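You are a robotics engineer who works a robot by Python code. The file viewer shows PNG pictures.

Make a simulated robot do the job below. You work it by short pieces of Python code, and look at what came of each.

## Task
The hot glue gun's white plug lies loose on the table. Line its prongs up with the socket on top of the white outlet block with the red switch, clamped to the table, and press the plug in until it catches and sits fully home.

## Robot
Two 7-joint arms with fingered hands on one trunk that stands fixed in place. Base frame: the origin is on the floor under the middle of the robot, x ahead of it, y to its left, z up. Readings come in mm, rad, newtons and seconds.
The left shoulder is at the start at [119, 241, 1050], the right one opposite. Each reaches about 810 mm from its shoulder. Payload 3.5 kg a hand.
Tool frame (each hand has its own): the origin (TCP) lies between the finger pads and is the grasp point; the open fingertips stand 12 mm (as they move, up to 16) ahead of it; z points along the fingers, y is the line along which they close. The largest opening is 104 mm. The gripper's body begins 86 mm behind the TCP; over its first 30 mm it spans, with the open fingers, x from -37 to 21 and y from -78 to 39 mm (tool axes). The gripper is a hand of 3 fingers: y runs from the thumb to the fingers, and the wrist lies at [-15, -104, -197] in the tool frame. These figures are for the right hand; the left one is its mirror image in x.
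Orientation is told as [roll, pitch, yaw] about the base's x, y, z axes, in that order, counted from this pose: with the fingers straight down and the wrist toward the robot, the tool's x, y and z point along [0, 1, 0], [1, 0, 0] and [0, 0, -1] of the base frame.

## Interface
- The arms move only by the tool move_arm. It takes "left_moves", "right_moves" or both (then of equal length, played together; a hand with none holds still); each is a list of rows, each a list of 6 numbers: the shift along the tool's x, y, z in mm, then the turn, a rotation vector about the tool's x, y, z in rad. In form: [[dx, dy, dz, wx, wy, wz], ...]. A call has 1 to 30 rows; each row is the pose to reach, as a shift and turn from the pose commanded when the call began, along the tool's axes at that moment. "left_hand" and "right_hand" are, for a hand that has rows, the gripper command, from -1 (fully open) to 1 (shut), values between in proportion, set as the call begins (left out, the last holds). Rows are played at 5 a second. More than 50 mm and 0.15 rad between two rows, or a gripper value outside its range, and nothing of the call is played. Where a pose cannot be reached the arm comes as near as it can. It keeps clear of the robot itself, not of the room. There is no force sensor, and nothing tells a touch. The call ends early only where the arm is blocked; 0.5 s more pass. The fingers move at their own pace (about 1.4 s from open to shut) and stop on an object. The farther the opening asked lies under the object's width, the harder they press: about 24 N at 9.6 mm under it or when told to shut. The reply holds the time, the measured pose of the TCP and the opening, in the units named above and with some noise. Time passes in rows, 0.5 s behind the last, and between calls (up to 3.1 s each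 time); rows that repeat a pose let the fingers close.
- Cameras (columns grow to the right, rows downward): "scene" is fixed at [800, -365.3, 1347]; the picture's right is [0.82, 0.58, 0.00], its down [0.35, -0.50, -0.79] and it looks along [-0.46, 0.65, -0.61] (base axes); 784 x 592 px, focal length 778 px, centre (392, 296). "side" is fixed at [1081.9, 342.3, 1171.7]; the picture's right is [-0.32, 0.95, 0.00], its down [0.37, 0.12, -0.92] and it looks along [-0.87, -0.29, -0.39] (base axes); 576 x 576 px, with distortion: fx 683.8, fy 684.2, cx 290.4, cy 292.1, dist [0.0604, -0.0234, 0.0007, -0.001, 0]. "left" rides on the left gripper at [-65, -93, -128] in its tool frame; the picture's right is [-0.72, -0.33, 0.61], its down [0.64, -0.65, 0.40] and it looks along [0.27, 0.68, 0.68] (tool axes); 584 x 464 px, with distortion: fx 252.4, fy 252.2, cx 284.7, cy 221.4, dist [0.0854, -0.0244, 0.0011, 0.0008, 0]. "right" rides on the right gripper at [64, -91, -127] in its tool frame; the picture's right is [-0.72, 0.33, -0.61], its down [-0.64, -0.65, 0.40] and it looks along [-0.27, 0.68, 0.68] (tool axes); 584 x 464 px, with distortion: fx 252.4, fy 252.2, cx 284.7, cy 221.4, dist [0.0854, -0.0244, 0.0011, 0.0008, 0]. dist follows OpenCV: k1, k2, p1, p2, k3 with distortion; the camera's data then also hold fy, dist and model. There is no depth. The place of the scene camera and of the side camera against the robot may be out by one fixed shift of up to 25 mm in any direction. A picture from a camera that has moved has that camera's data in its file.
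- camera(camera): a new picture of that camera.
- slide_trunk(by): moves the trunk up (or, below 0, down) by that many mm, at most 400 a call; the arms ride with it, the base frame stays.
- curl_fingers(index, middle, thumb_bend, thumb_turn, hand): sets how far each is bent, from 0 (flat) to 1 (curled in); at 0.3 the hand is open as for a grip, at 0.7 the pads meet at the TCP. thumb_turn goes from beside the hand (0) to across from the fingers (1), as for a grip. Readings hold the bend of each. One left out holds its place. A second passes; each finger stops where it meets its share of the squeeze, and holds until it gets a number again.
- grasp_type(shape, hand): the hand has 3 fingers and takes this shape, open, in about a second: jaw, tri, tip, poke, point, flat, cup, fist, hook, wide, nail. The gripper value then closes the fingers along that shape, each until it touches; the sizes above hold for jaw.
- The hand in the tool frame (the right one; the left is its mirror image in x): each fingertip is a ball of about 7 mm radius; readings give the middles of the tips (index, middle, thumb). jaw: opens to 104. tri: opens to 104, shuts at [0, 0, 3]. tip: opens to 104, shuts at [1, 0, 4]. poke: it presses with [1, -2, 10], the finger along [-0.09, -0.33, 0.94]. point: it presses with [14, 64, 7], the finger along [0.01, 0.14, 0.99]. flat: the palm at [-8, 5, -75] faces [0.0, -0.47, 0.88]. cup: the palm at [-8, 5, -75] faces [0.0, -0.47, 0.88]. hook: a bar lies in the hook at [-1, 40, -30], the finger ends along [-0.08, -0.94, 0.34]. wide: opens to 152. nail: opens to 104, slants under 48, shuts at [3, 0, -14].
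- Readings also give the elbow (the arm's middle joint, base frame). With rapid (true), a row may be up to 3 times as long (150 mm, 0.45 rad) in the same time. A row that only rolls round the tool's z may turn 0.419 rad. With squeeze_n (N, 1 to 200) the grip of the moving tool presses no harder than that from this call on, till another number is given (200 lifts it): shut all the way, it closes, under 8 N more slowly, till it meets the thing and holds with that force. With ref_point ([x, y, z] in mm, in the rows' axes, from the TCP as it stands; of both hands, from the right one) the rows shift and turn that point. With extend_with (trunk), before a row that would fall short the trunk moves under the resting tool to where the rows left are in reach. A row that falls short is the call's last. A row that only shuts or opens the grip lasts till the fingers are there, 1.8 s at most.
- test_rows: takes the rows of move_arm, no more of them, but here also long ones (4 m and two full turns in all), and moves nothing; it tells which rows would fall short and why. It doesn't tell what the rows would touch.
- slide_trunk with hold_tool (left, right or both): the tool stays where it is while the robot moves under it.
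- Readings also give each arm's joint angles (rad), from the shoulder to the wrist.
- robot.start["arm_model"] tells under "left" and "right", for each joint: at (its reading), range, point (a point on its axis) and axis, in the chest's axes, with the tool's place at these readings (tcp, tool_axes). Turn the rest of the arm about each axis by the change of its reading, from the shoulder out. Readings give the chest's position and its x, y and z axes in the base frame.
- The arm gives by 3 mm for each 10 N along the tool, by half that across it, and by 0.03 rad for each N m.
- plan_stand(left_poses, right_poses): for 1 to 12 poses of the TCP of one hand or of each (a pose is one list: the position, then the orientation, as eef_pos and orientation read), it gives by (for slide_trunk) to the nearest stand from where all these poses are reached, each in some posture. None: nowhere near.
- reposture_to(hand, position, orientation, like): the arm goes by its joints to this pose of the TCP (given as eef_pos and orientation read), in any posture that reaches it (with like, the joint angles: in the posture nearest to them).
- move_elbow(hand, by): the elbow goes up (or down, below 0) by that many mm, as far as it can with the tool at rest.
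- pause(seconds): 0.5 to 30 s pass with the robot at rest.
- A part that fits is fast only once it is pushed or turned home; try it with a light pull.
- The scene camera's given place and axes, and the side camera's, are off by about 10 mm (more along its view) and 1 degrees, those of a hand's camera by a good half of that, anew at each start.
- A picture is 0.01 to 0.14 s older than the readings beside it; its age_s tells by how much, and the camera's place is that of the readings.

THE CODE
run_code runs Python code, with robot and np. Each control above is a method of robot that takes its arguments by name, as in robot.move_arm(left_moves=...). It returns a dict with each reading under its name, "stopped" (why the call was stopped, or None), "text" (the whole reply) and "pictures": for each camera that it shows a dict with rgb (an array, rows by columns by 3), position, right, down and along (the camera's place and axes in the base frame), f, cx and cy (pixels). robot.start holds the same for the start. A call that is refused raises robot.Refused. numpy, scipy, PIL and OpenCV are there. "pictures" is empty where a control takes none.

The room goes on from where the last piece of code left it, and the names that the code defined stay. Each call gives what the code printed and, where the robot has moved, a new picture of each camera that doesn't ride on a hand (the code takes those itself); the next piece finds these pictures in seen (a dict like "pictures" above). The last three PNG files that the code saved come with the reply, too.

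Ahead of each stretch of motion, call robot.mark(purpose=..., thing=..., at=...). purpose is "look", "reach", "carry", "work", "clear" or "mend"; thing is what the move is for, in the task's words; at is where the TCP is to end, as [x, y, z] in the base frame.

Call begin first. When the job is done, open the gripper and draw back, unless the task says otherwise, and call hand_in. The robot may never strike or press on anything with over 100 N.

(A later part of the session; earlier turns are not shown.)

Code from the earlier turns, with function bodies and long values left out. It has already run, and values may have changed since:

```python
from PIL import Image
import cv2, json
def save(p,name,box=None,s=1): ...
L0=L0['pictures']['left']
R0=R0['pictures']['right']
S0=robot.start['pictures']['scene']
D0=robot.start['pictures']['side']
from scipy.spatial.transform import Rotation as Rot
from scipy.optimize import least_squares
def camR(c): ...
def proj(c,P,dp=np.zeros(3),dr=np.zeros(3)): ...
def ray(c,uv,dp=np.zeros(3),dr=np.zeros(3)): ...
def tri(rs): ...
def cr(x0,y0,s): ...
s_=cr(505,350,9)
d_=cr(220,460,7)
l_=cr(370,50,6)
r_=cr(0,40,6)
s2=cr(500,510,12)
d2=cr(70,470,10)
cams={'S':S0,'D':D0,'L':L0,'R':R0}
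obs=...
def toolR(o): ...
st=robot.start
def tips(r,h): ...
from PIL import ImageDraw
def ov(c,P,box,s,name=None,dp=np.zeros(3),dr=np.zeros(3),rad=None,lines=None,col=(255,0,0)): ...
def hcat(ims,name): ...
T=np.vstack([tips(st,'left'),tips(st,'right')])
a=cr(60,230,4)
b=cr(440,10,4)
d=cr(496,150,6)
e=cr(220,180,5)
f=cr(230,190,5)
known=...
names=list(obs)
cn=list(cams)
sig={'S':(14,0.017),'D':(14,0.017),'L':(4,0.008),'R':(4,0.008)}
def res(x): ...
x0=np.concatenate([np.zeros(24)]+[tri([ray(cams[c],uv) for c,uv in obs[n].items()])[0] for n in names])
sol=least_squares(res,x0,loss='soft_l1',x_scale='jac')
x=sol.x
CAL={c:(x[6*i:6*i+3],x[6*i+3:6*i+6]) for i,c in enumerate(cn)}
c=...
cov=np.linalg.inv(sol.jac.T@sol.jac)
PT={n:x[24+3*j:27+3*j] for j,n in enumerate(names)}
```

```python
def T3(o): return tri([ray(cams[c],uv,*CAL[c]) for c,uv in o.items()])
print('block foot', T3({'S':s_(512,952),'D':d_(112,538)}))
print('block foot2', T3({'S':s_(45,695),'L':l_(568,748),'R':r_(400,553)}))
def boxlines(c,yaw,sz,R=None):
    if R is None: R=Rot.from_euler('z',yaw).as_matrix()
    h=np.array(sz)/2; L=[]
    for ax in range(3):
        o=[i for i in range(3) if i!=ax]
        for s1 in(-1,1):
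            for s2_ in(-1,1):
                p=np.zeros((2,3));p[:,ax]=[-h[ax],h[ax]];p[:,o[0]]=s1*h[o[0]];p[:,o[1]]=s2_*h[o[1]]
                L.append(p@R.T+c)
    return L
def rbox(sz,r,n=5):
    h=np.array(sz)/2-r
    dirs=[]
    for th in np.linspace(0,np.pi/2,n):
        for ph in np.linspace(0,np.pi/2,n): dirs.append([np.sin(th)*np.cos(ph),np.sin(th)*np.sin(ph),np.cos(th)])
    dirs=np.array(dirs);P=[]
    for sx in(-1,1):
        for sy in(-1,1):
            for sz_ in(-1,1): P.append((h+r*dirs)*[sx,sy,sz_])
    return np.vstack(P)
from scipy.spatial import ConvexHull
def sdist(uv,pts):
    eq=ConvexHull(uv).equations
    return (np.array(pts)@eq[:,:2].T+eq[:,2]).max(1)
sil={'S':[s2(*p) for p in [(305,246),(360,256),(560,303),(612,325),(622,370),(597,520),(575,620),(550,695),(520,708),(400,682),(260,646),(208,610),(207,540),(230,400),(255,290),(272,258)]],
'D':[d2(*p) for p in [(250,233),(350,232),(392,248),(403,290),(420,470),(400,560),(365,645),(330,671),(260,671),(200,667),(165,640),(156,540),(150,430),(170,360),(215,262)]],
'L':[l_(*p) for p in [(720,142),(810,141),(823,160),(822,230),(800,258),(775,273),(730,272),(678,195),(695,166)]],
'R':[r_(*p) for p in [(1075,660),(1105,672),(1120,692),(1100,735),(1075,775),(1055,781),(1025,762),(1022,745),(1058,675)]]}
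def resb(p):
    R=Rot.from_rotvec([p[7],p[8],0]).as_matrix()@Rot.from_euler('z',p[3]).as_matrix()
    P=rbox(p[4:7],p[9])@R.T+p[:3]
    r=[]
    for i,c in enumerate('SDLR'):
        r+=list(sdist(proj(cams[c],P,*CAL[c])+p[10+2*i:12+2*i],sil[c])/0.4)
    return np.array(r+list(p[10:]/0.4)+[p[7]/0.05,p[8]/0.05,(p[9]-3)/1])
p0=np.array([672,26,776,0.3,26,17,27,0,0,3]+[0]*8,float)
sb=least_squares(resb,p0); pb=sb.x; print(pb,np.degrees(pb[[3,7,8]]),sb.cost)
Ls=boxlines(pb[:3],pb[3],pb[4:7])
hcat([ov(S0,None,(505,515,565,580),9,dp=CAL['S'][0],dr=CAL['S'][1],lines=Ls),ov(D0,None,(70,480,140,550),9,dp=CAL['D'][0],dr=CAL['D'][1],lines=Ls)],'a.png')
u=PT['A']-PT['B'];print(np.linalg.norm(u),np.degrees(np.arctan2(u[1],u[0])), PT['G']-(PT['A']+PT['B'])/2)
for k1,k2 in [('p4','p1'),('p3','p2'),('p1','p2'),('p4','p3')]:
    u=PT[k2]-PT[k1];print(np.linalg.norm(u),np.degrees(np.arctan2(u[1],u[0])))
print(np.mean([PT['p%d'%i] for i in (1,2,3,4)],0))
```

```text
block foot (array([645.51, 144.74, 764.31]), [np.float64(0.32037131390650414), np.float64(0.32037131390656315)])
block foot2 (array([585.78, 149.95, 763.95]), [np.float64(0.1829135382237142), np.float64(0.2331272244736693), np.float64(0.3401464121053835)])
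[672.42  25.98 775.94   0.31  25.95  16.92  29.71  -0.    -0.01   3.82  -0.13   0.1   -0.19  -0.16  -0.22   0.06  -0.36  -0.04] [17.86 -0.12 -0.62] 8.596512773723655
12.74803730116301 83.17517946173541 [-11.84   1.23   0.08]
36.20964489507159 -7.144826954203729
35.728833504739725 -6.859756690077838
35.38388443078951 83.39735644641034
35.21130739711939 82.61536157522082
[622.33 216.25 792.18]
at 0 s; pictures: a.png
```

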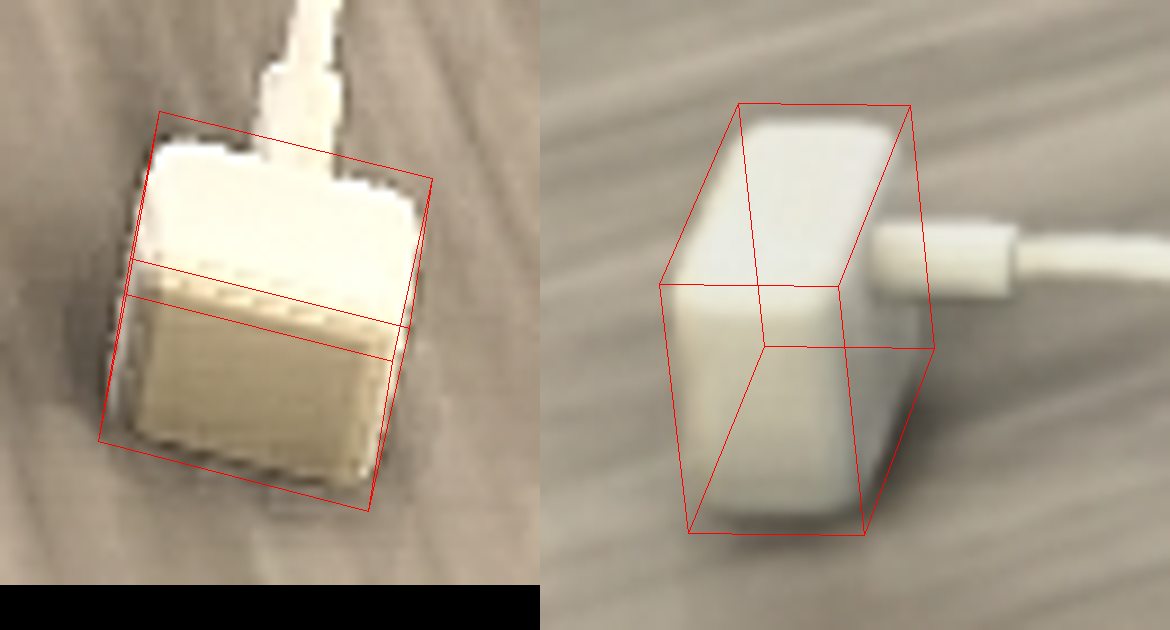

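```python
from scipy.ndimage import map_coordinates, gaussian_filter
def ortho(c,cal,xs,ys,z,gray=True):
    X,Y=np.meshgrid(xs,ys,indexing='ij');P=np.stack([X.ravel(),Y.ravel(),np.full(X.size,z)],1)
    uv=proj(c,P,*cal)-0.5
    im=np.asarray(c['rgb']).astype(float)
    if gray: return map_coordinates(im.mean(2),[uv[:,1],uv[:,0]],order=1).reshape(X.shape)
    return np.stack([map_coordinates(im[...,k],[uv[:,1],uv[:,0]],order=3).reshape(X.shape) for k in range(3)],-1).clip(0,255)
for (xs,ys) in [(np.arange(695,730,.5),np.arange(30,110,.5)),(np.arange(610,645,.5),np.arange(-10,70,.5)),(np.arange(660,700,.5),np.arange(90,170,.5))]:
    for pair in ['SD','SL','DL']:
        out=[]
        zs=np.arange(735,775,1.)
        for z in zs:
            a_,b_=[ortho(cams[c],CAL[c],xs,ys,z) for c in pair]
            a_=gaussian_filter(a_,2)-gaussian_filter(a_,10);b_=gaussian_filter(b_,2)-gaussian_filter(b_,10)
            out.append(np.corrcoef(a_.ravel(),b_.ravel())[0,1])
        print(pair,zs[np.argmax(out)],round(max(out),2),end=' | ')
    print()
xs=np.arange(560,740,.33);ys=np.arange(-20,270,.33)
hcat([Image.fromarray(ortho(cams[c],CAL[c],xs,ys,760,False).astype(np.uint8).transpose(1,0,2)[::-1]) for c in 'SDL'],'a.png')
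```

```text
SD 774.0 0.13 | SL 760.0 0.95 | DL 737.0 0.44 | 
SD 761.0 0.23 | SL 758.0 0.9 | DL 737.0 0.24 | 
SD 761.0 0.24 | SL 760.0 0.49 | DL 774.0 0.19 |
at 0 s; pictures: a.png
```

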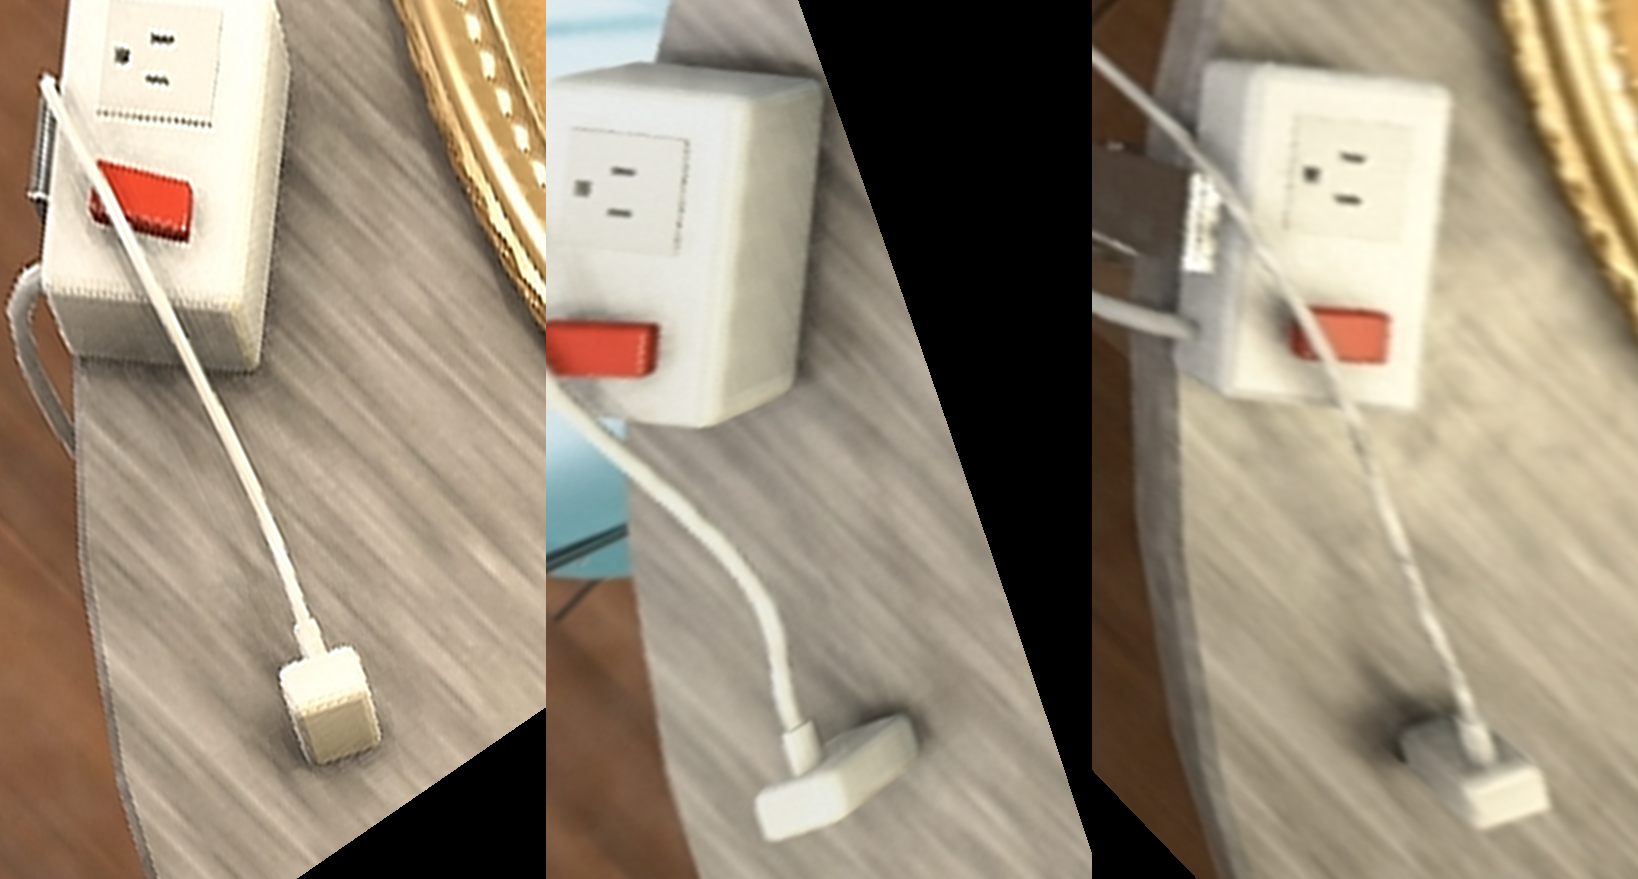

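```python
def rows_to(cur_p,cur_R,poses):
    return [list(cur_R.T@(np.array(p)-cur_p))+list(Rot.from_matrix(cur_R.T@R).as_rotvec()) for p,R in poses]
yg=pb[3]; yi=np.radians(83.1)
poses=[[672,26,850,0,0,yg],[672,26,784,0,0,yg],[672,26,850,0,0,yg],[622,216,860,0,0,yi],[622,216,810,0,0,yi]]
r=robot.plan_stand(right_poses=poses); print(r['text'])
cp=np.array(st['right_eef_pos']);cR=toolR(st['right_orientation'])
r=robot.test_rows(right_moves=rows_to(cp,cR,[(p[:3],toolR(p[3:])) for p in poses])); print(r['text'])
r=robot.plan_stand(left_poses=poses); print(r['text'])
cp=np.array(st['left_eef_pos']);cR=toolR(st['left_orientation'])
r=robot.test_rows(left_moves=rows_to(cp,cR,[(p[:3],toolR(p[3:])) for p in poses])); print(r['text'])
```

```text
by: None
right hand would fall short: row 4, 5 (row 4: joint 7 at its end (1 is at the shoulder); short by 97.0 mm and 0.559 rad; the last pose is in reach with the trunk moved by -150.0 mm; with extend_with the robot looks for a place from which the rows are in reach)
right fingertips at the last pose, as now bent (base frame): [[623.0, 275.0, 807.0], [640.0, 274.0, 806.0], [615.0, 158.0, 808.0]]
by: -100.0
every row is in reach
left fingertips at the last pose, as now bent (base frame): [[635.0, 273.0, 806.0], [618.0, 276.0, 805.0], [615.0, 157.0, 807.0]]
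at 0 s; pictures: scene, side
```

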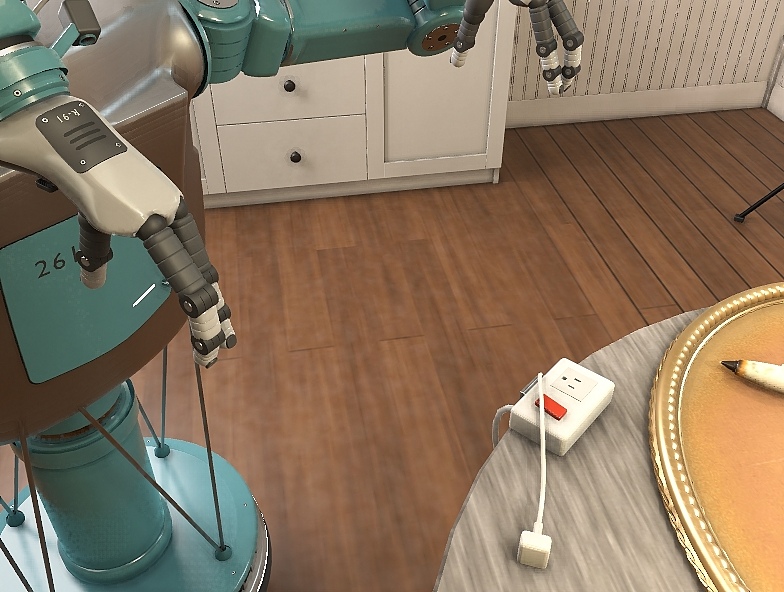

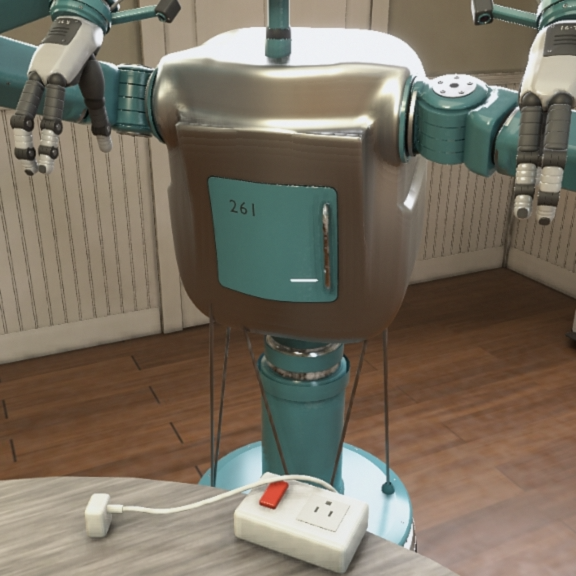

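```python
AM=st['arm_model']
def fk(h,q,r=st):
    m=AM[h];R=np.eye(3);t=np.zeros(3);pts=[]
    for i in range(7):
        p=np.array(m['point'][i]);a=np.array(m['axis'][i]);a=a/np.linalg.norm(a)
        pts.append(R@p+t)
        Ri=Rot.from_rotvec(a*(q[i]-m['at'][i])).as_matrix()
        t=R@(p-Ri@p)+t;R=R@Ri
    C=np.array(r['chest axes']).T;c0=np.array(r['chest position'])
    return C@(R@np.array(m['tcp'])+t)+c0, C@R@np.array(m['tool_axes']).T,[C@p+c0 for p in pts]
print(fk('left',AM['left']['at'])[:2])
def ik(h,p,R,q0,w=0.02):
    rg=np.array(AM[h]['range'])
    def f(q):
        a,b,_=fk(h,q);return np.r_[(a-p)/100,Rot.from_matrix(b.T@R).as_rotvec(),w*(q-q0)]
    s=least_squares(f,np.clip(q0,rg[:,0]+1e-3,rg[:,1]-1e-3),bounds=(rg[:,0],rg[:,1]));return s.x,np.linalg.norm(s.fun[:6])
q=np.array(AM['left']['at']);prev=np.r_[st['left_eef_pos'],0,0,0]
for P in poses:
    for t in np.linspace(0,1,11)[1:]:
        z=prev+(np.array(P)-prev)*t; q,e=ik('left',z[:3],toolR(z[3:]),q)
    prev=np.array(P);pts=fk('left',q)[2];print(P[:3],q,round(e,4),pts[3],pts[5],np.linalg.norm(pts[5]-pts[1]))
for dd in [(15,-15,-15,0.15),(15,-15,0,-0.15),(25,-25,-10,0)]:
    ps=[[p[0]+dd[0],p[1]+dd[1],p[2]+dd[2],0,0,p[5]+dd[3]] for p in poses]
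    print(robot.test_rows(left_moves=rows_to(cp,cR,[(p[:3],toolR(p[3:])) for p in ps]))['text'].split('\n')[0])
```

```text
(array([ 448.66,  348.64, 1040.86]), array([[-0.,  1., -0.],
       [ 1.,  0., -0.],
       [-0., -0., -1.]]))
[672, 26, 850] [ 1.57  0.06 -1.12  1.25  0.51 -1.69  1.24] 0.0002 [414.47 231.72 977.04] [ 567.93    8.44 1047.25] 504.0218489470844
[672, 26, 784] [ 1.46  0.06 -1.18  1.22  0.45 -1.58  1.28] 0.0 [404.74 232.88 945.16] [567.96   8.41 981.26] 508.67275412275086
[672, 26, 850] [ 1.57  0.06 -1.12  1.25  0.51 -1.69  1.24] 0.0 [414.48 231.68 977.07] [ 567.96    8.41 1047.26] 504.05855400462485
[622, 216, 860] [ 1.91  0.38 -1.64  1.34  1.17 -2.01  2.31] 0.0001 [ 410.88  325.38 1064.05] [ 594.4   114.19 1057.28] 490.53821813122767
[622, 216, 810] [ 1.82  0.37 -1.67  1.33  1.13 -1.93  2.35] 0.0 [ 411.52  323.68 1038.72] [ 594.41  114.17 1007.27] 492.3147611974407
every row is in reach
every row is in reach
every row is in reach
at 0 s; pictures: scene, side
```

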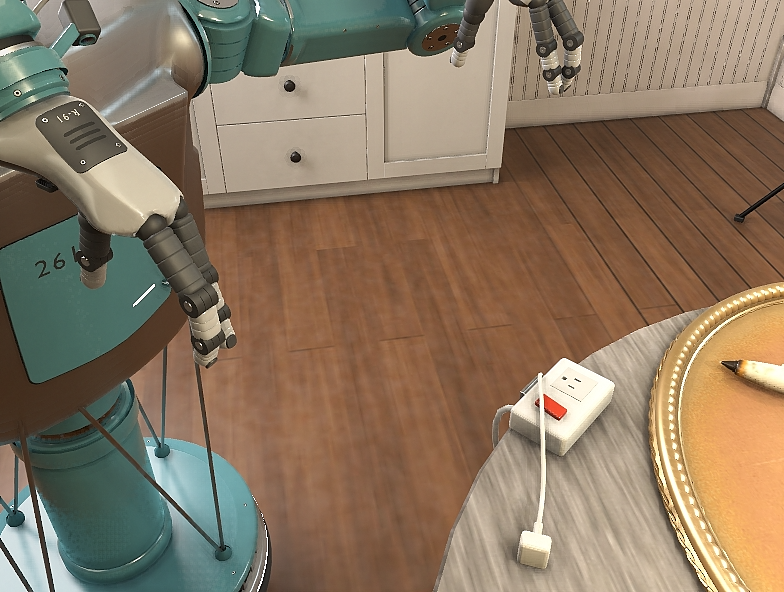

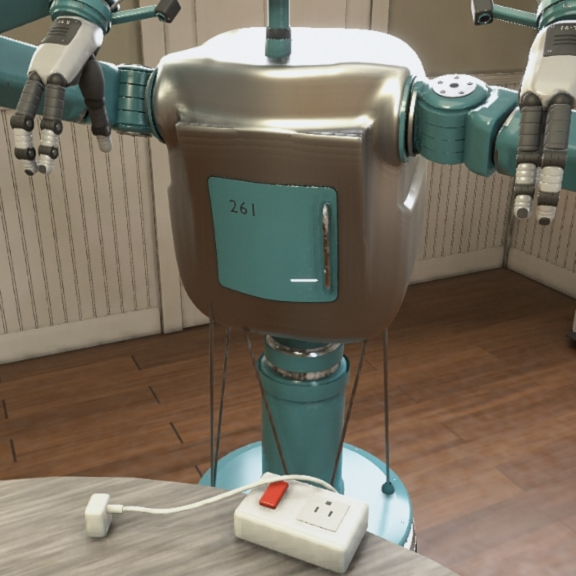

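```python
CMD={'p':np.array(st['left_eef_pos'],float),'R':toolR([0,0,0])}
LOG=[]
def show(r):
    for k in ['stopped','clock','left_eef_pos','left_orientation','left_opening','left_bend','left_fingertips','left_joint angles','chest position']: print(k,r[k])
def play(poses,**kw):
    rows=rows_to(CMD['p'],CMD['R'],poses)
    r=robot.move_arm(left_moves=[[float(v) for v in x] for x in rows],**kw)
    CMD['p']=np.array(poses[-1][0],float);CMD['R']=poses[-1][1];show(r);return r
def ease(n): t=np.arange(1,n+1)/n; return 0.5-0.5*np.cos(np.pi*t)
def slerp(Ra,Rb,t): return Ra@Rot.from_rotvec(t*Rot.from_matrix(Ra.T@Rb).as_rotvec()).as_matrix()
def bez(ctrl,t):
    c=[np.array(x,float) for x in ctrl]
    while len(c)>1: c=[a+(b-a)*t for a,b in zip(c[:-1],c[1:])]
    return c[0]
def path(ctrl,R,n): return [(bez([CMD['p']]+ctrl,t),slerp(CMD['R'],R,t)) for t in ease(n)]
def snap(cs=('left','side','scene')):
    o={}
    for c in cs:
        r=robot.camera(camera=c);o[c]=r['pictures'][c]
    o['r']=r;return o
Rg=toolR([0,0,yg]); pre=np.array([pb[0],pb[1],835])-2*Rg[:,0]
ps=path([[640,70,960],pre],Rg,17)
print(max(np.linalg.norm(a[0]-b[0]) for a,b in zip(ps[:-1],ps[1:])))
robot.mark(purpose='reach',thing="hot glue gun's white plug",at=[float(v) for v in pre])
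r1=play(ps,left_hand=-0.05)
V1=snap(); save(V1['left'],'l.png',s=2); print(V1['r'].keys())
```

```text
45.82942331271096
stopped None
clock 3.7
left_eef_pos [672.0, 24.9, 833.8]
left_orientation [0.004, 0.004, 0.311]
left_opening 54.1
left_bend [0.49, 0.49, 0.49, 1.0]
left_fingertips [[-6.1, 34.0, 4.0], [10.1, 34.2, 4.2], [-0.3, -35.3, 2.8]]
left_joint angles [1.684, 0.096, -1.363, 1.229, 0.712, -1.578, 1.37]
chest position [100.1, 1.0, 1055.2]
dict_keys(['stopped', 'text', 'taken', 'pictures'])
at 4 s; pictures: scene, side, l.png
```

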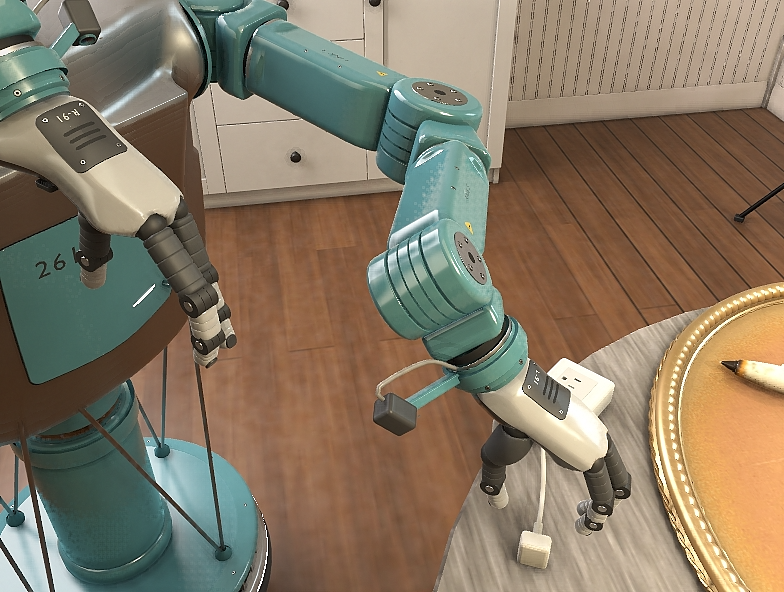

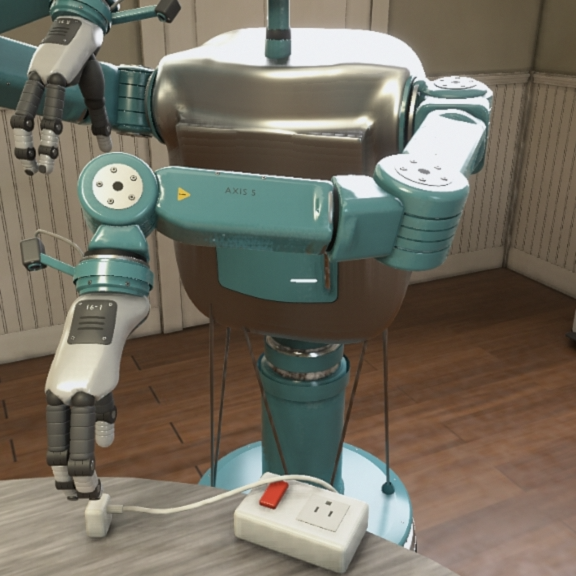

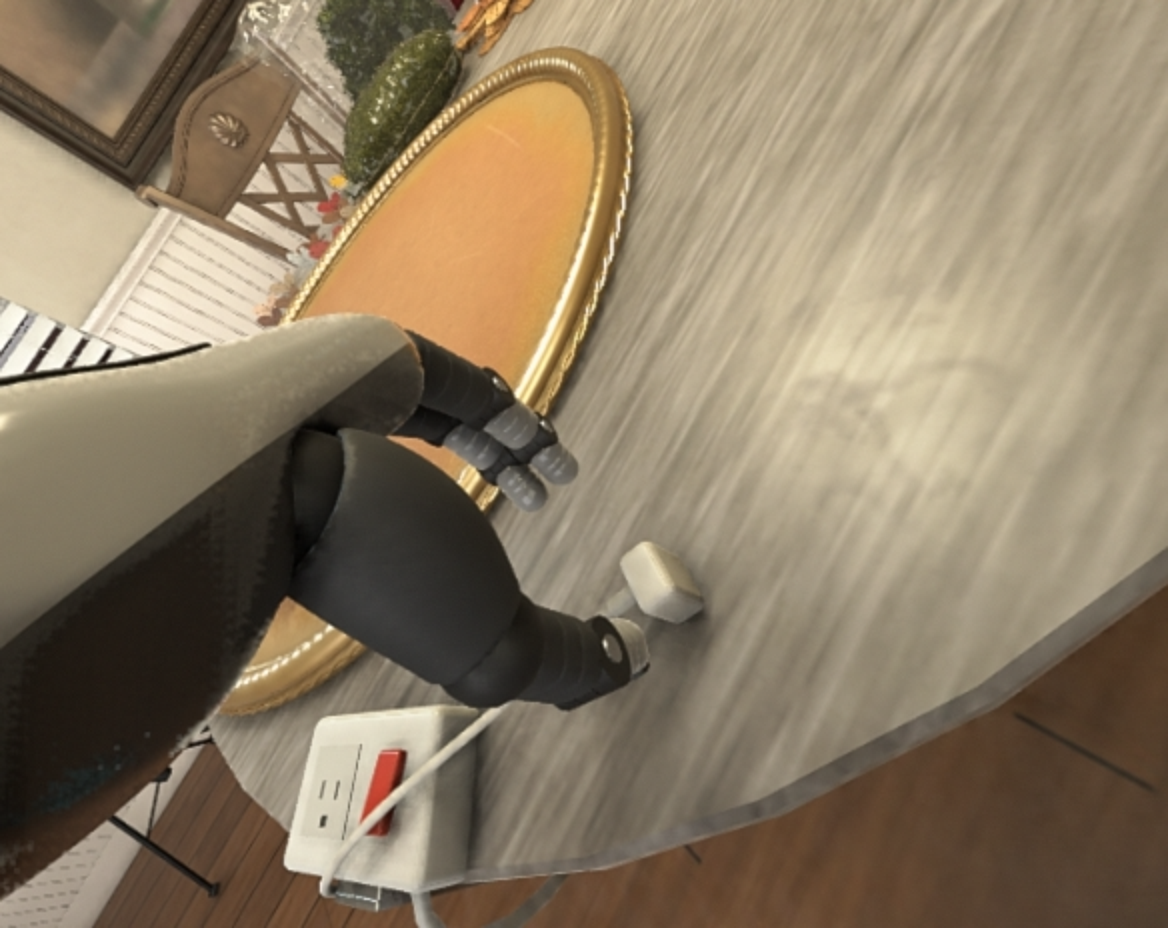

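```python
LC=camR(L0)@CAL['L'][0]
def calL(c): return (camR(c).T@LC,CAL['L'][1])
L1=V1['left'];c1=calL(L1);T1=tips(r1,'left')
Ls=boxlines(pb[:3],pb[3],pb[4:7])
hcat([ov(L1,None,(295,255,365,325),10,dp=c1[0],dr=c1[1],lines=Ls),ov(L1,[PT[k] for k in ['G','A','B','p1','p2','p3','p4','sw1','sw2']],(135,345,215,435),9,dp=c1[0],dr=c1[1])],'a.png')
hcat([ov(V1['scene'],T1,(470,460,630,580),5,dp=CAL['S'][0],dr=CAL['S'][1],rad=7),ov(V1['side'],T1,(40,410,140,545),5,dp=CAL['D'][0],dr=CAL['D'][1],rad=7)],'b.png')
ov(L1,T1,(220,190,365,360),6,'c.png',dp=c1[0],dr=c1[1],rad=7)
print(V1['r']['taken'],{a:b for a,b in L1.items() if a!='rgb'})
```

```text
{'position': array([607.7, -65. , 962.1]), 'right': array([-0.09, -0.78, -0.62]), 'down': array([-0.82,  0.41, -0.4 ]), 'along': array([ 0.57,  0.47, -0.68]), 'f': 252.4, 'cx': 284.7, 'cy': 221.4, 'fy': 252.2, 'dist': array([ 0.09, -0.02,  0.  ,  0.  ,  0.  ]), 'model': 'radial', 'age_s': 0.039}
at 4 s; pictures: a.png, b.png, c.png
```

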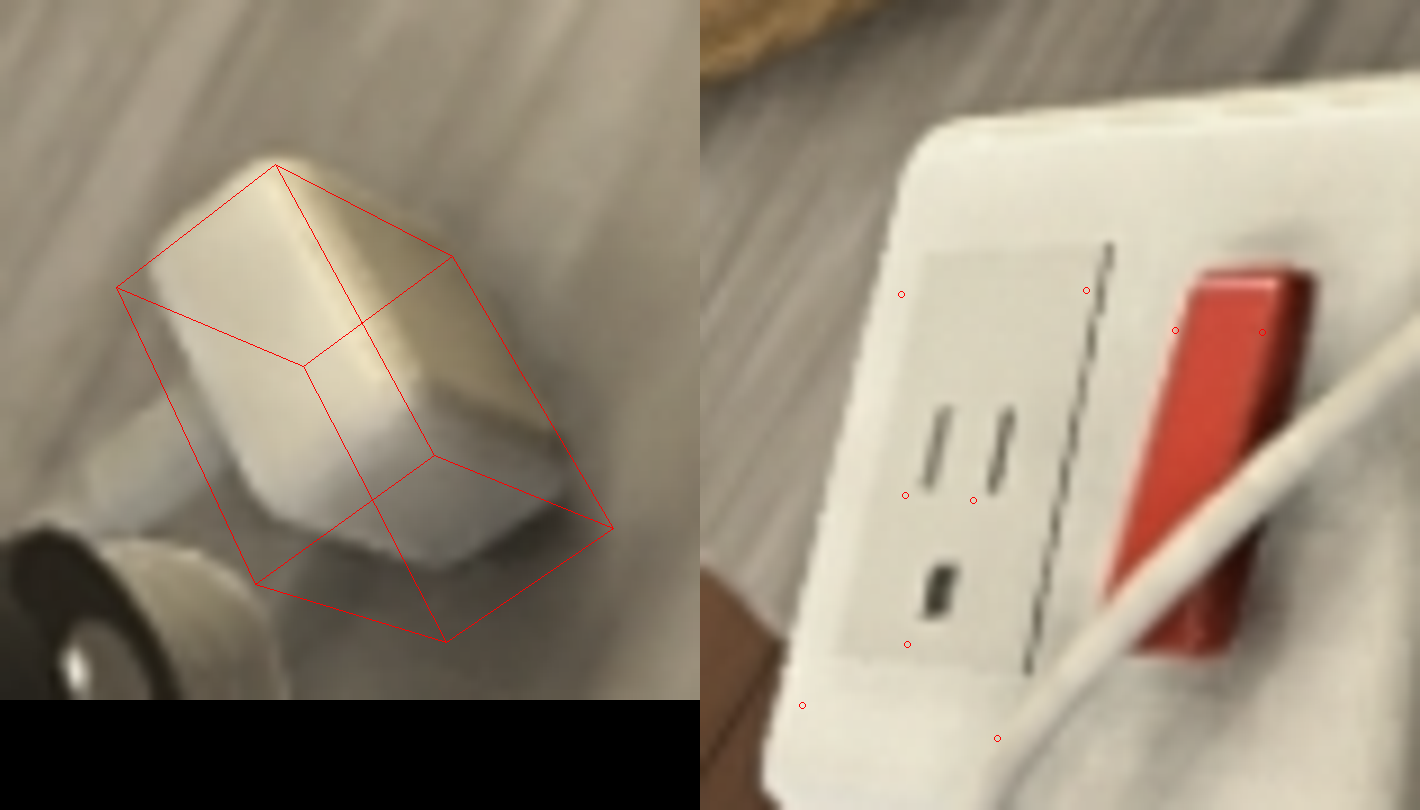

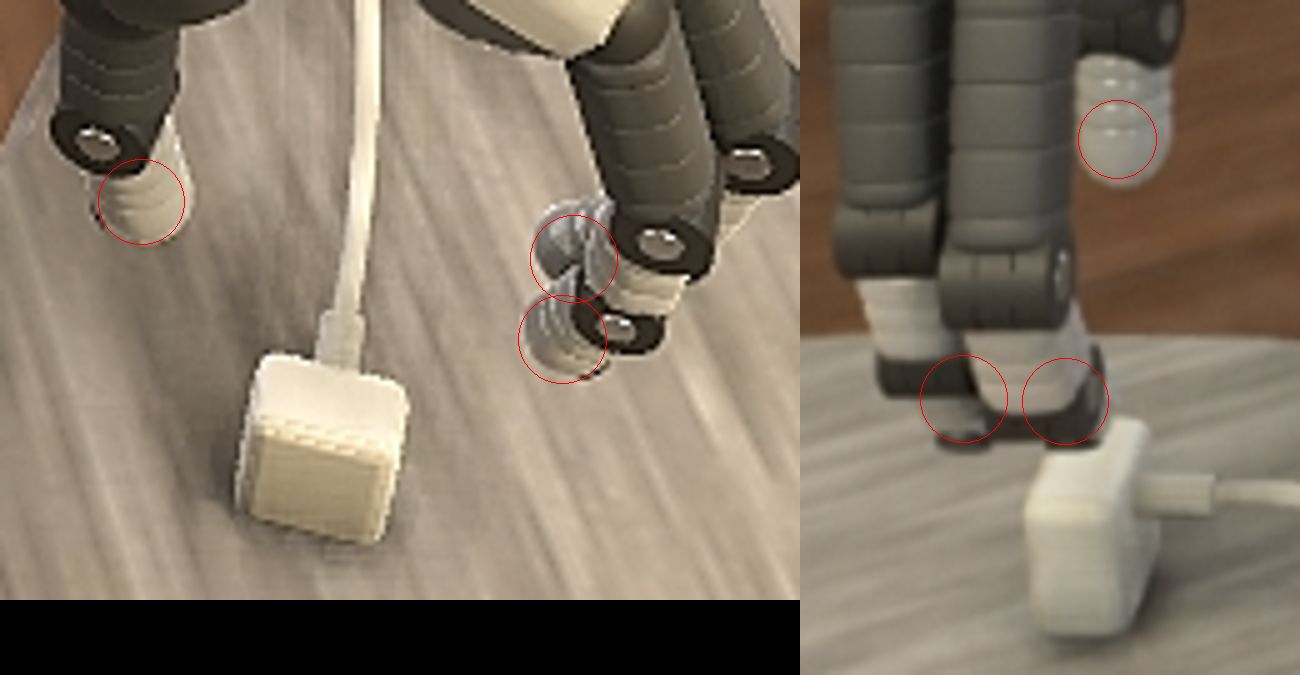

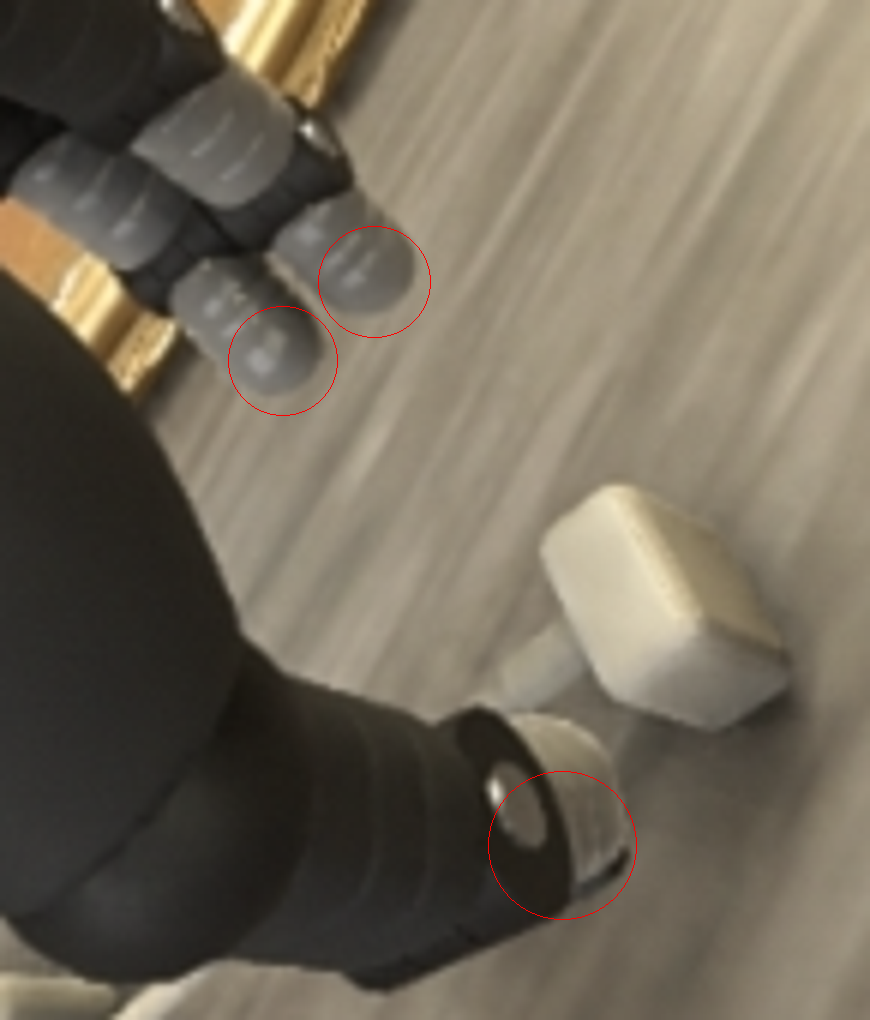

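```python
np.set_printoptions(precision=3)
for i in range(4):
    p=robot.camera(camera='left')['pictures']['left'];print(p['position'],p['right'],p['along'])
for c,r in [(L0,st),(L1,r1)]:
    R=toolR(r['left_orientation']);print(R.T@(c['position']-r['left_eef_pos']), camR(c)@R)
print(r1['text'])
print(fk('left',r1['left_joint angles'],r1)[:2])
```

```text
[607.7 -65.  962.1] [-0.093 -0.783 -0.616] [ 0.566  0.467 -0.679]
[607.7 -65.  962.1] [-0.093 -0.783 -0.616] [ 0.566  0.467 -0.679]
[607.7 -65.  962.1] [-0.093 -0.783 -0.616] [ 0.566  0.467 -0.679]
[607.7 -65.  962.1] [-0.093 -0.783 -0.616] [ 0.566  0.467 -0.679]
[ -64.618  -90.957 -127.809] [[-0.719 -0.326  0.613]
 [ 0.641 -0.651  0.405]
 [ 0.267  0.685  0.678]]
[ -65.399  -89.238 -128.207] [[-0.719 -0.325  0.614]
 [ 0.641 -0.652  0.405]
 [ 0.269  0.685  0.678]]
clock: 3.7
left_eef_pos: [672.0, 24.9, 833.8]
left_orientation: [0.004, 0.004, 0.311]
left_opening: 54.1
left_shape: jaw
left_bend: [0.49, 0.49, 0.49, 1.0]
left_fingertips: [[-6.1, 34.0, 4.0], [10.1, 34.2, 4.2], [-0.3, -35.3, 2.8]]
left_joint angles: [1.684, 0.096, -1.363, 1.229, 0.712, -1.578, 1.37]
left_elbow: [419.1, 242.4, 1001.3]
right_eef_pos: [439.2, -129.5, 1038.4]
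right_orientation: [0.001, 0.001, 0.0]
right_opening: 103.7
right_shape: jaw
right_bend: [0.3, 0.3, 0.3, 0.97]
right_fingertips: [[6.4, 57.8, 3.2], [-11.3, 58.4, 4.3], [-0.3, -58.2, 2.1]]
right_joint angles: [2.124, 0.648, -1.089, 2.258, -1.651, 1.948, -1.618]
right_elbow: [361.4, -400.9, 1129.0]
left joints allow a turn about the tool's z of: [1.745, -0.698]
trunk travel left (down, up): [-150.0, 604.0]
chest position: [100.1, 1.0, 1055.2]
chest axes: [[0.9603, 0.0, -0.2789], [0.0, 1.0, 0.0], [0.2789, 0.0, 0.9603]]
(array([672.305,  26.201, 833.857]), array([[-0.307,  0.952, -0.005],
       [ 0.952,  0.307,  0.004],
       [ 0.005, -0.003, -1.   ]]))
at 4 s; pictures: none, as the robot has not moved
```

```python
np.set_printoptions(precision=2)
# camera in tool (nominal)
Rct=camR(L0)@toolR(st['left_orientation']); pct=np.array([-65,-91.,-128])
def handcam(p,R,cal):
    Rc=Rot.from_rotvec(cal[3:]).as_matrix()@Rct@R.T
    c={k:L0[k] for k in ['f','fy','cx','cy','dist']}
    c.update(position=p+R@(pct+cal[:3]),right=Rc[0],down=Rc[1],along=Rc[2]);return c
def fixcam(c0,cal):
    Rc=Rot.from_rotvec(cal[3:]).as_matrix()@camR(c0)
    c={k:c0[k] for k in ['f','fy','cx','cy','dist'] if k in c0}
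    c.update(position=np.array(c0['position'])+cal[:3],right=Rc[0],down=Rc[1],along=Rc[2]);return c
g=cr(135-700/9,345,9); h_=cr(295,255,10); i_=cr(470,460,5); j_=cr(40-160,410,5); k_=cr(220,190,6); m_=cr(220,190,6)
for k,uv in {'G':(940,591),'A':(937,448),'B':(1002,449),'p1':(1110,243),'p2':(923,254),'p3':(832,655),'p4':(1027,676),'sw1':(1277,283),'sw2':(1200,285)}.items(): obs[k]['L1']=g(*uv)
for k in obs:
    if 'L' in obs[k]: obs[k]['L0']=obs[k].pop('L')
obs.pop('top',None)
sil['L0']=sil.pop('L')
sil['L1']=[h_(*p) for p in [(280,154),(315,163),(435,225),(490,315),(562,432),(572,475),(545,510),(450,567),(420,565),(340,545),(275,520),(240,465),(185,360),(148,265),(160,235),(215,190)]]
reads={0:st,1:r1}
tipobs=[(0,'S',2,b(71,203),1.5),(0,'S',0,b(460,313),1.5),(0,'S',1,b(498,300),1.5),(0,'D',0,d(162,368),1.5),(0,'D',1,d(295,402),1.5),
(0,'L0',0,f(208,118),1),(0,'L0',1,f(136,185),1),(0,'L0',2,f(510,930),4),
(1,'S',2,i_(143,197),1),(1,'S',0,i_(565,335),1),(1,'S',1,i_(575,243),1),(1,'D',2,j_(1125,142),.8),(1,'D',0,j_(965,405),1),(1,'D',1,j_(1068,403),1),
(1,'L1',0,k_(364,265),.6),(1,'L1',1,k_(273,345),.6)]
knownR=[k for k in known if (k[0]=='R') or any(np.allclose(k[1],T[i]) for i in (3,4,5))]
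class BA:
    def __init__(s): s.ix={};s.x0=[];s.n=0
    def add(s,k,v): v=np.array(v,float);s.ix[k]=slice(s.n,s.n+len(v));s.x0.append(v);s.n+=len(v)
    def un(s,x): return {k:x[i] for k,i in s.ix.items()}
def hp(i,X):
    r=reads[i];d=X['h%d'%i];return np.array(r['left_eef_pos'])+d[:3],Rot.from_rotvec(d[3:]).as_matrix()@toolR(r['left_orientation'])
def mkcams(X):
    C={'S':fixcam(S0,X['S']),'D':fixcam(D0,X['D']),'R':fixcam(R0,X['R'])}
    for i in reads: C['L%d'%i]=handcam(*hp(i,X),X['L'])
    return C
def base_res(X,C):
    r=[X['S']/([14]*3+[.017]*3),X['D']/([14]*3+[.017]*3),X['R']/([5]*3+[.009]*3),X['L']/([4]*3+[.009]*3),X['hR']/1.2]
    for i in reads: r.append(X['h%d'%i]/([1.2]*3+[.004]*3))
    for n in obs:
        for c,uv in obs[n].items(): r.append((proj(C[c],X[n])[0]-uv)/(0.35 if n in 'GAB' else 0.9))
    for c,P,uv,s in knownR: r.append((proj(C[c],P+X['hR'])[0]-uv)/s)
    for i,c,t,uv,s in tipobs:
        p,R=hp(i,X);r.append((proj(C[c],p+R@np.array(reads[i]['left_fingertips'][t]))[0]-uv)/s)
    p=X['plug'];R=Rot.from_rotvec([p[4],p[5],0]).as_matrix()@Rot.from_euler('z',p[3]).as_matrix()
    P=rbox(X['sz'][:3],X['sz'][3],4)@R.T+p[:3]
    for c in sil: r.append(sdist(proj(C[c],P),sil[c])/0.6)
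    r.append(p[4:6]/0.03);r.append([(X['sz'][3]-3)/1])
    zs=np.array([X[k][2] for k in ['G','A','B','p1','p2','p3','p4']]);r.append((zs-zs.mean())/0.2)
    return r
def mkba(prev=None):
    B=BA()
    for k in ['S','D','R','L']+['h%d'%i for i in reads]: B.add(k,prev[k] if prev and k in prev else np.zeros(6))
    B.add('hR',np.zeros(3))
    for n in obs: B.add(n,prev[n] if prev and n in prev else PT[n])
    B.add('plug',prev['plug'] if prev else list(pb[:4])+[0,0]);B.add('sz',prev['sz'] if prev else [26,17,29.7,3.5])
    return B
B=mkba()
def rf(x): X=B.un(x);return np.concatenate(base_res(X,mkcams(X)))
sol=least_squares(rf,np.concatenate(B.x0),loss='soft_l1',x_scale='jac',max_nfev=40);X=B.un(sol.x);C=mkcams(X)
sd=B.un(np.sqrt(np.diag(np.linalg.inv(sol.jac.T@sol.jac))))
np.set_printoptions(precision=3)
print(sol.cost,len(sol.fun))
for k in X: print(k,X[k],sd[k])
print([(i,c,t,(proj(C[c],hp(i,X)[0]+hp(i,X)[1]@np.array(reads[i]['left_fingertips'][t]))[0]-uv).round(1).tolist()) for i,c,t,uv,s in tipobs])
p,R=hp(1,X);print('plug in tool',R.T@(X['plug'][:3]-p))
```

```text
28.01135790653308 270
S [-8.63  -1.338 11.094  0.007 -0.011 -0.006] [3.482 2.417 2.966 0.004 0.005 0.004]
D [-3.634 -5.135 18.486 -0.004  0.002  0.01 ] [3.445 4.049 3.398 0.006 0.007 0.004]
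R [-11.433   0.669   3.683  -0.011  -0.002  -0.002] [2.021 2.243 1.98  0.005 0.005 0.004]
L [-1.467  0.295 -0.031  0.007  0.002  0.002] [0.812 1.17  1.069 0.005 0.005 0.004]
h0 [ 0.463 -0.756 -0.817 -0.002  0.    -0.   ] [1.143 1.296 1.324 0.004 0.004 0.003]
h1 [-0.373  0.561  0.079  0.002  0.001  0.001] [1.046 1.04  0.992 0.004 0.004 0.003]
hR [0.275 0.139 0.288] [1.059 1.005 1.052]
G [610.304 216.306 792.458] [1.212 1.192 1.224]
A [622.849 221.415 792.467] [1.222 1.203 1.23 ]
B [621.434 208.772 792.429] [1.202 1.18  1.218]
p1 [638.125 195.098 792.332] [1.275 1.297 1.234]
p2 [641.885 230.43  792.388] [1.33  1.363 1.237]
p3 [606.415 234.598 792.4  ] [1.309 1.305 1.237]
p4 [602.393 199.386 792.32 ] [1.27  1.266 1.235]
sr [665.342  45.198 783.852] [1.273 1.247 1.414]
nozzle [737.196 344.26  783.068] [1.802 2.335 2.433]
floorplug [744.68  195.413  51.319] [ 7.556  4.287 19.283]
sw1 [630.281 160.618 794.86 ] [1.226 1.241 1.311]
sw2 [631.867 173.861 794.932] [1.234 1.257 1.287]
plug [672.109  24.937 776.259   0.311  -0.002  -0.004] [1.145 1.128 1.135 0.017 0.014 0.014]
sz [26.042 16.843 29.34   3.599] [0.399 0.406 0.761 0.541]
[(0, 'S', 2, [1.3, 0.2]), (0, 'S', 0, [0.2, 0.7]), (0, 'S', 1, [-0.9, -1.2]), (0, 'D', 0, [-0.5, 0.2]), (0, 'D', 1, [0.4, -2.6]), (0, 'L0', 0, [-0.4, 0.3]), (0, 'L0', 1, [-0.9, -0.4]), (0, 'L0', 2, [-4.5, -5.4]), (1, 'S', 2, [0.1, -0.1]), (1, 'S', 0, [0.0, -0.3]), (1, 'S', 1, [0.2, 2.0]), (1, 'D', 2, [-0.3, -0.2]), (1, 'D', 0, [1.1, -0.8]), (1, 'D', 1, [0.8, 0.0]), (1, 'L1', 0, [0.3, 0.2]), (1, 'L1', 1, [0.6, -0.2])]
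plug in tool [-1.023  0.546 57.613]
at 4 s; pictures: none, as the robot has not moved
```

```python
g0=CMD['p']+Rg@np.array([-3.0,1.0,0]); g0[2]=786.5
robot.mark(purpose='reach',thing="hot glue gun's white plug",at=[float(v) for v in g0])
r2=play(path([[g0[0],g0[1],812],g0],Rg,6),left_hand=0.2)
V2=snap()
def three(V,name,bl=(250,225,360,335),bs=(485,490,610,592),bd=(50,440,150,550),s=6):
    hcat([ov(V['left'],None,bl,s),ov(V['side'],None,bd,s)],name+'1.png'); ov(V['scene'],None,bs,8,name+'2.png')
three(V2,'v')
```

```text
stopped None
clock 5.4
left_eef_pos [674.7, 22.5, 785.2]
left_orientation [0.004, 0.002, 0.309]
left_opening 41.2
left_bend [0.54, 0.54, 0.54, 1.0]
left_fingertips [[-5.8, 26.4, 3.7], [10.9, 27.8, 3.6], [-0.1, -28.8, 3.0]]
left_joint angles [1.613, 0.079, -1.417, 1.178, 0.665, -1.489, 1.405]
chest position [99.9, 0.5, 1056.7]
at 5 s; pictures: scene, side, v1.png, v2.png
```

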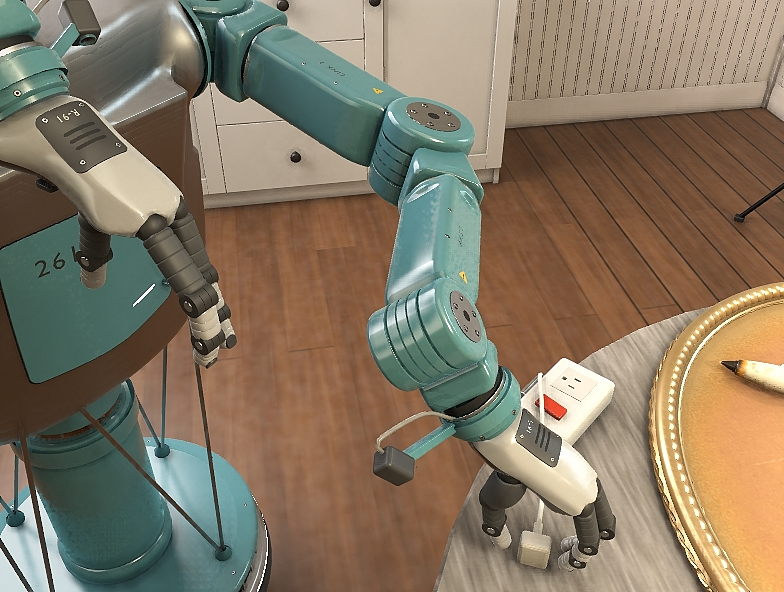

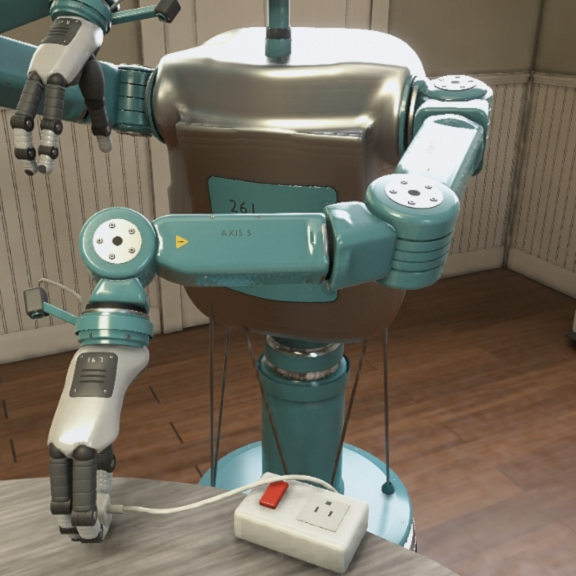

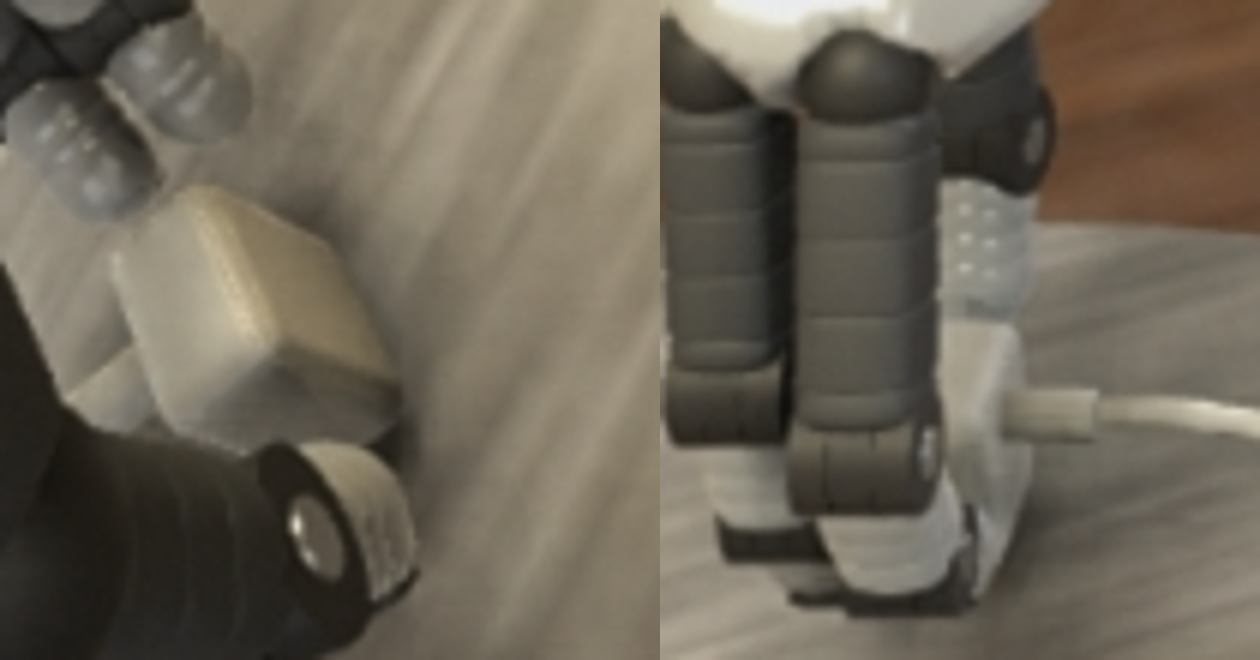

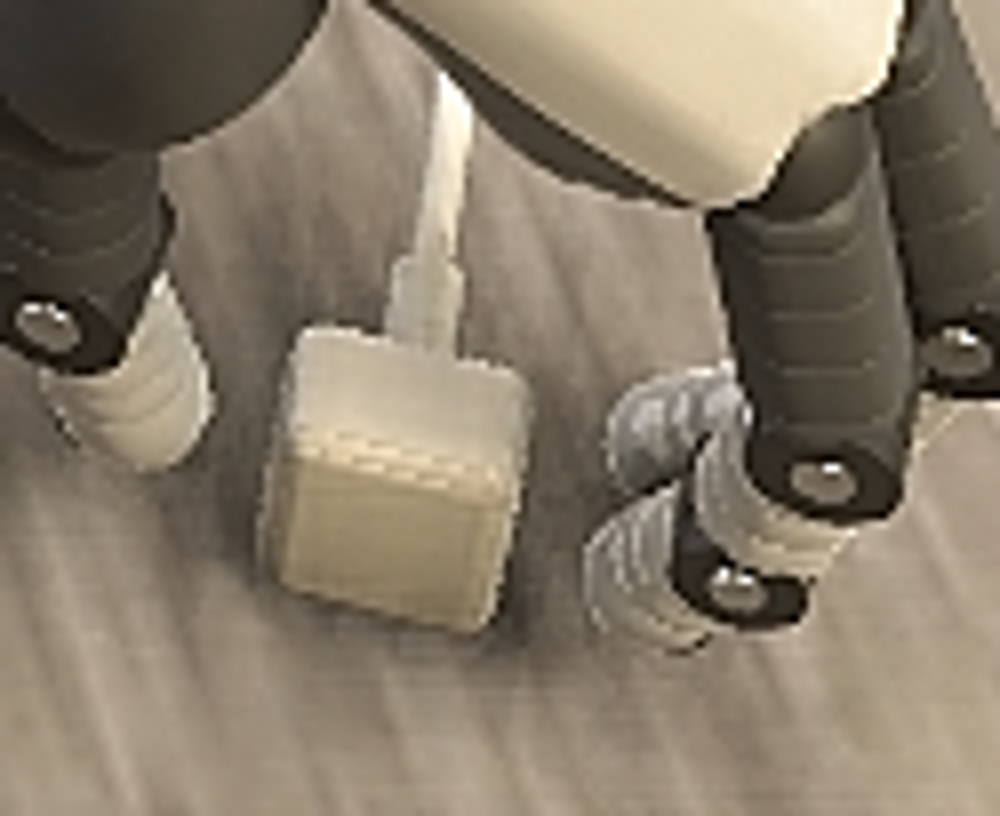

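```python
r3=play([(CMD['p'],CMD['R'])],left_hand=1)
V3=snap(); three(V3,'v')
```

```text
stopped None
clock 6.8
left_eef_pos [674.8, 22.4, 785.0]
left_orientation [0.004, 0.002, 0.309]
left_opening 21.0
left_bend [0.63, 0.63, 0.61, 1.0]
left_fingertips [[-6.5, 16.2, 4.5], [11.3, 17.5, 3.6], [-1.5, -18.3, 1.0]]
left_joint angles [1.613, 0.077, -1.417, 1.176, 0.665, -1.489, 1.405]
chest position [100.0, 0.5, 1056.7]
at 7 s; pictures: scene, side, v1.png, v2.png
```

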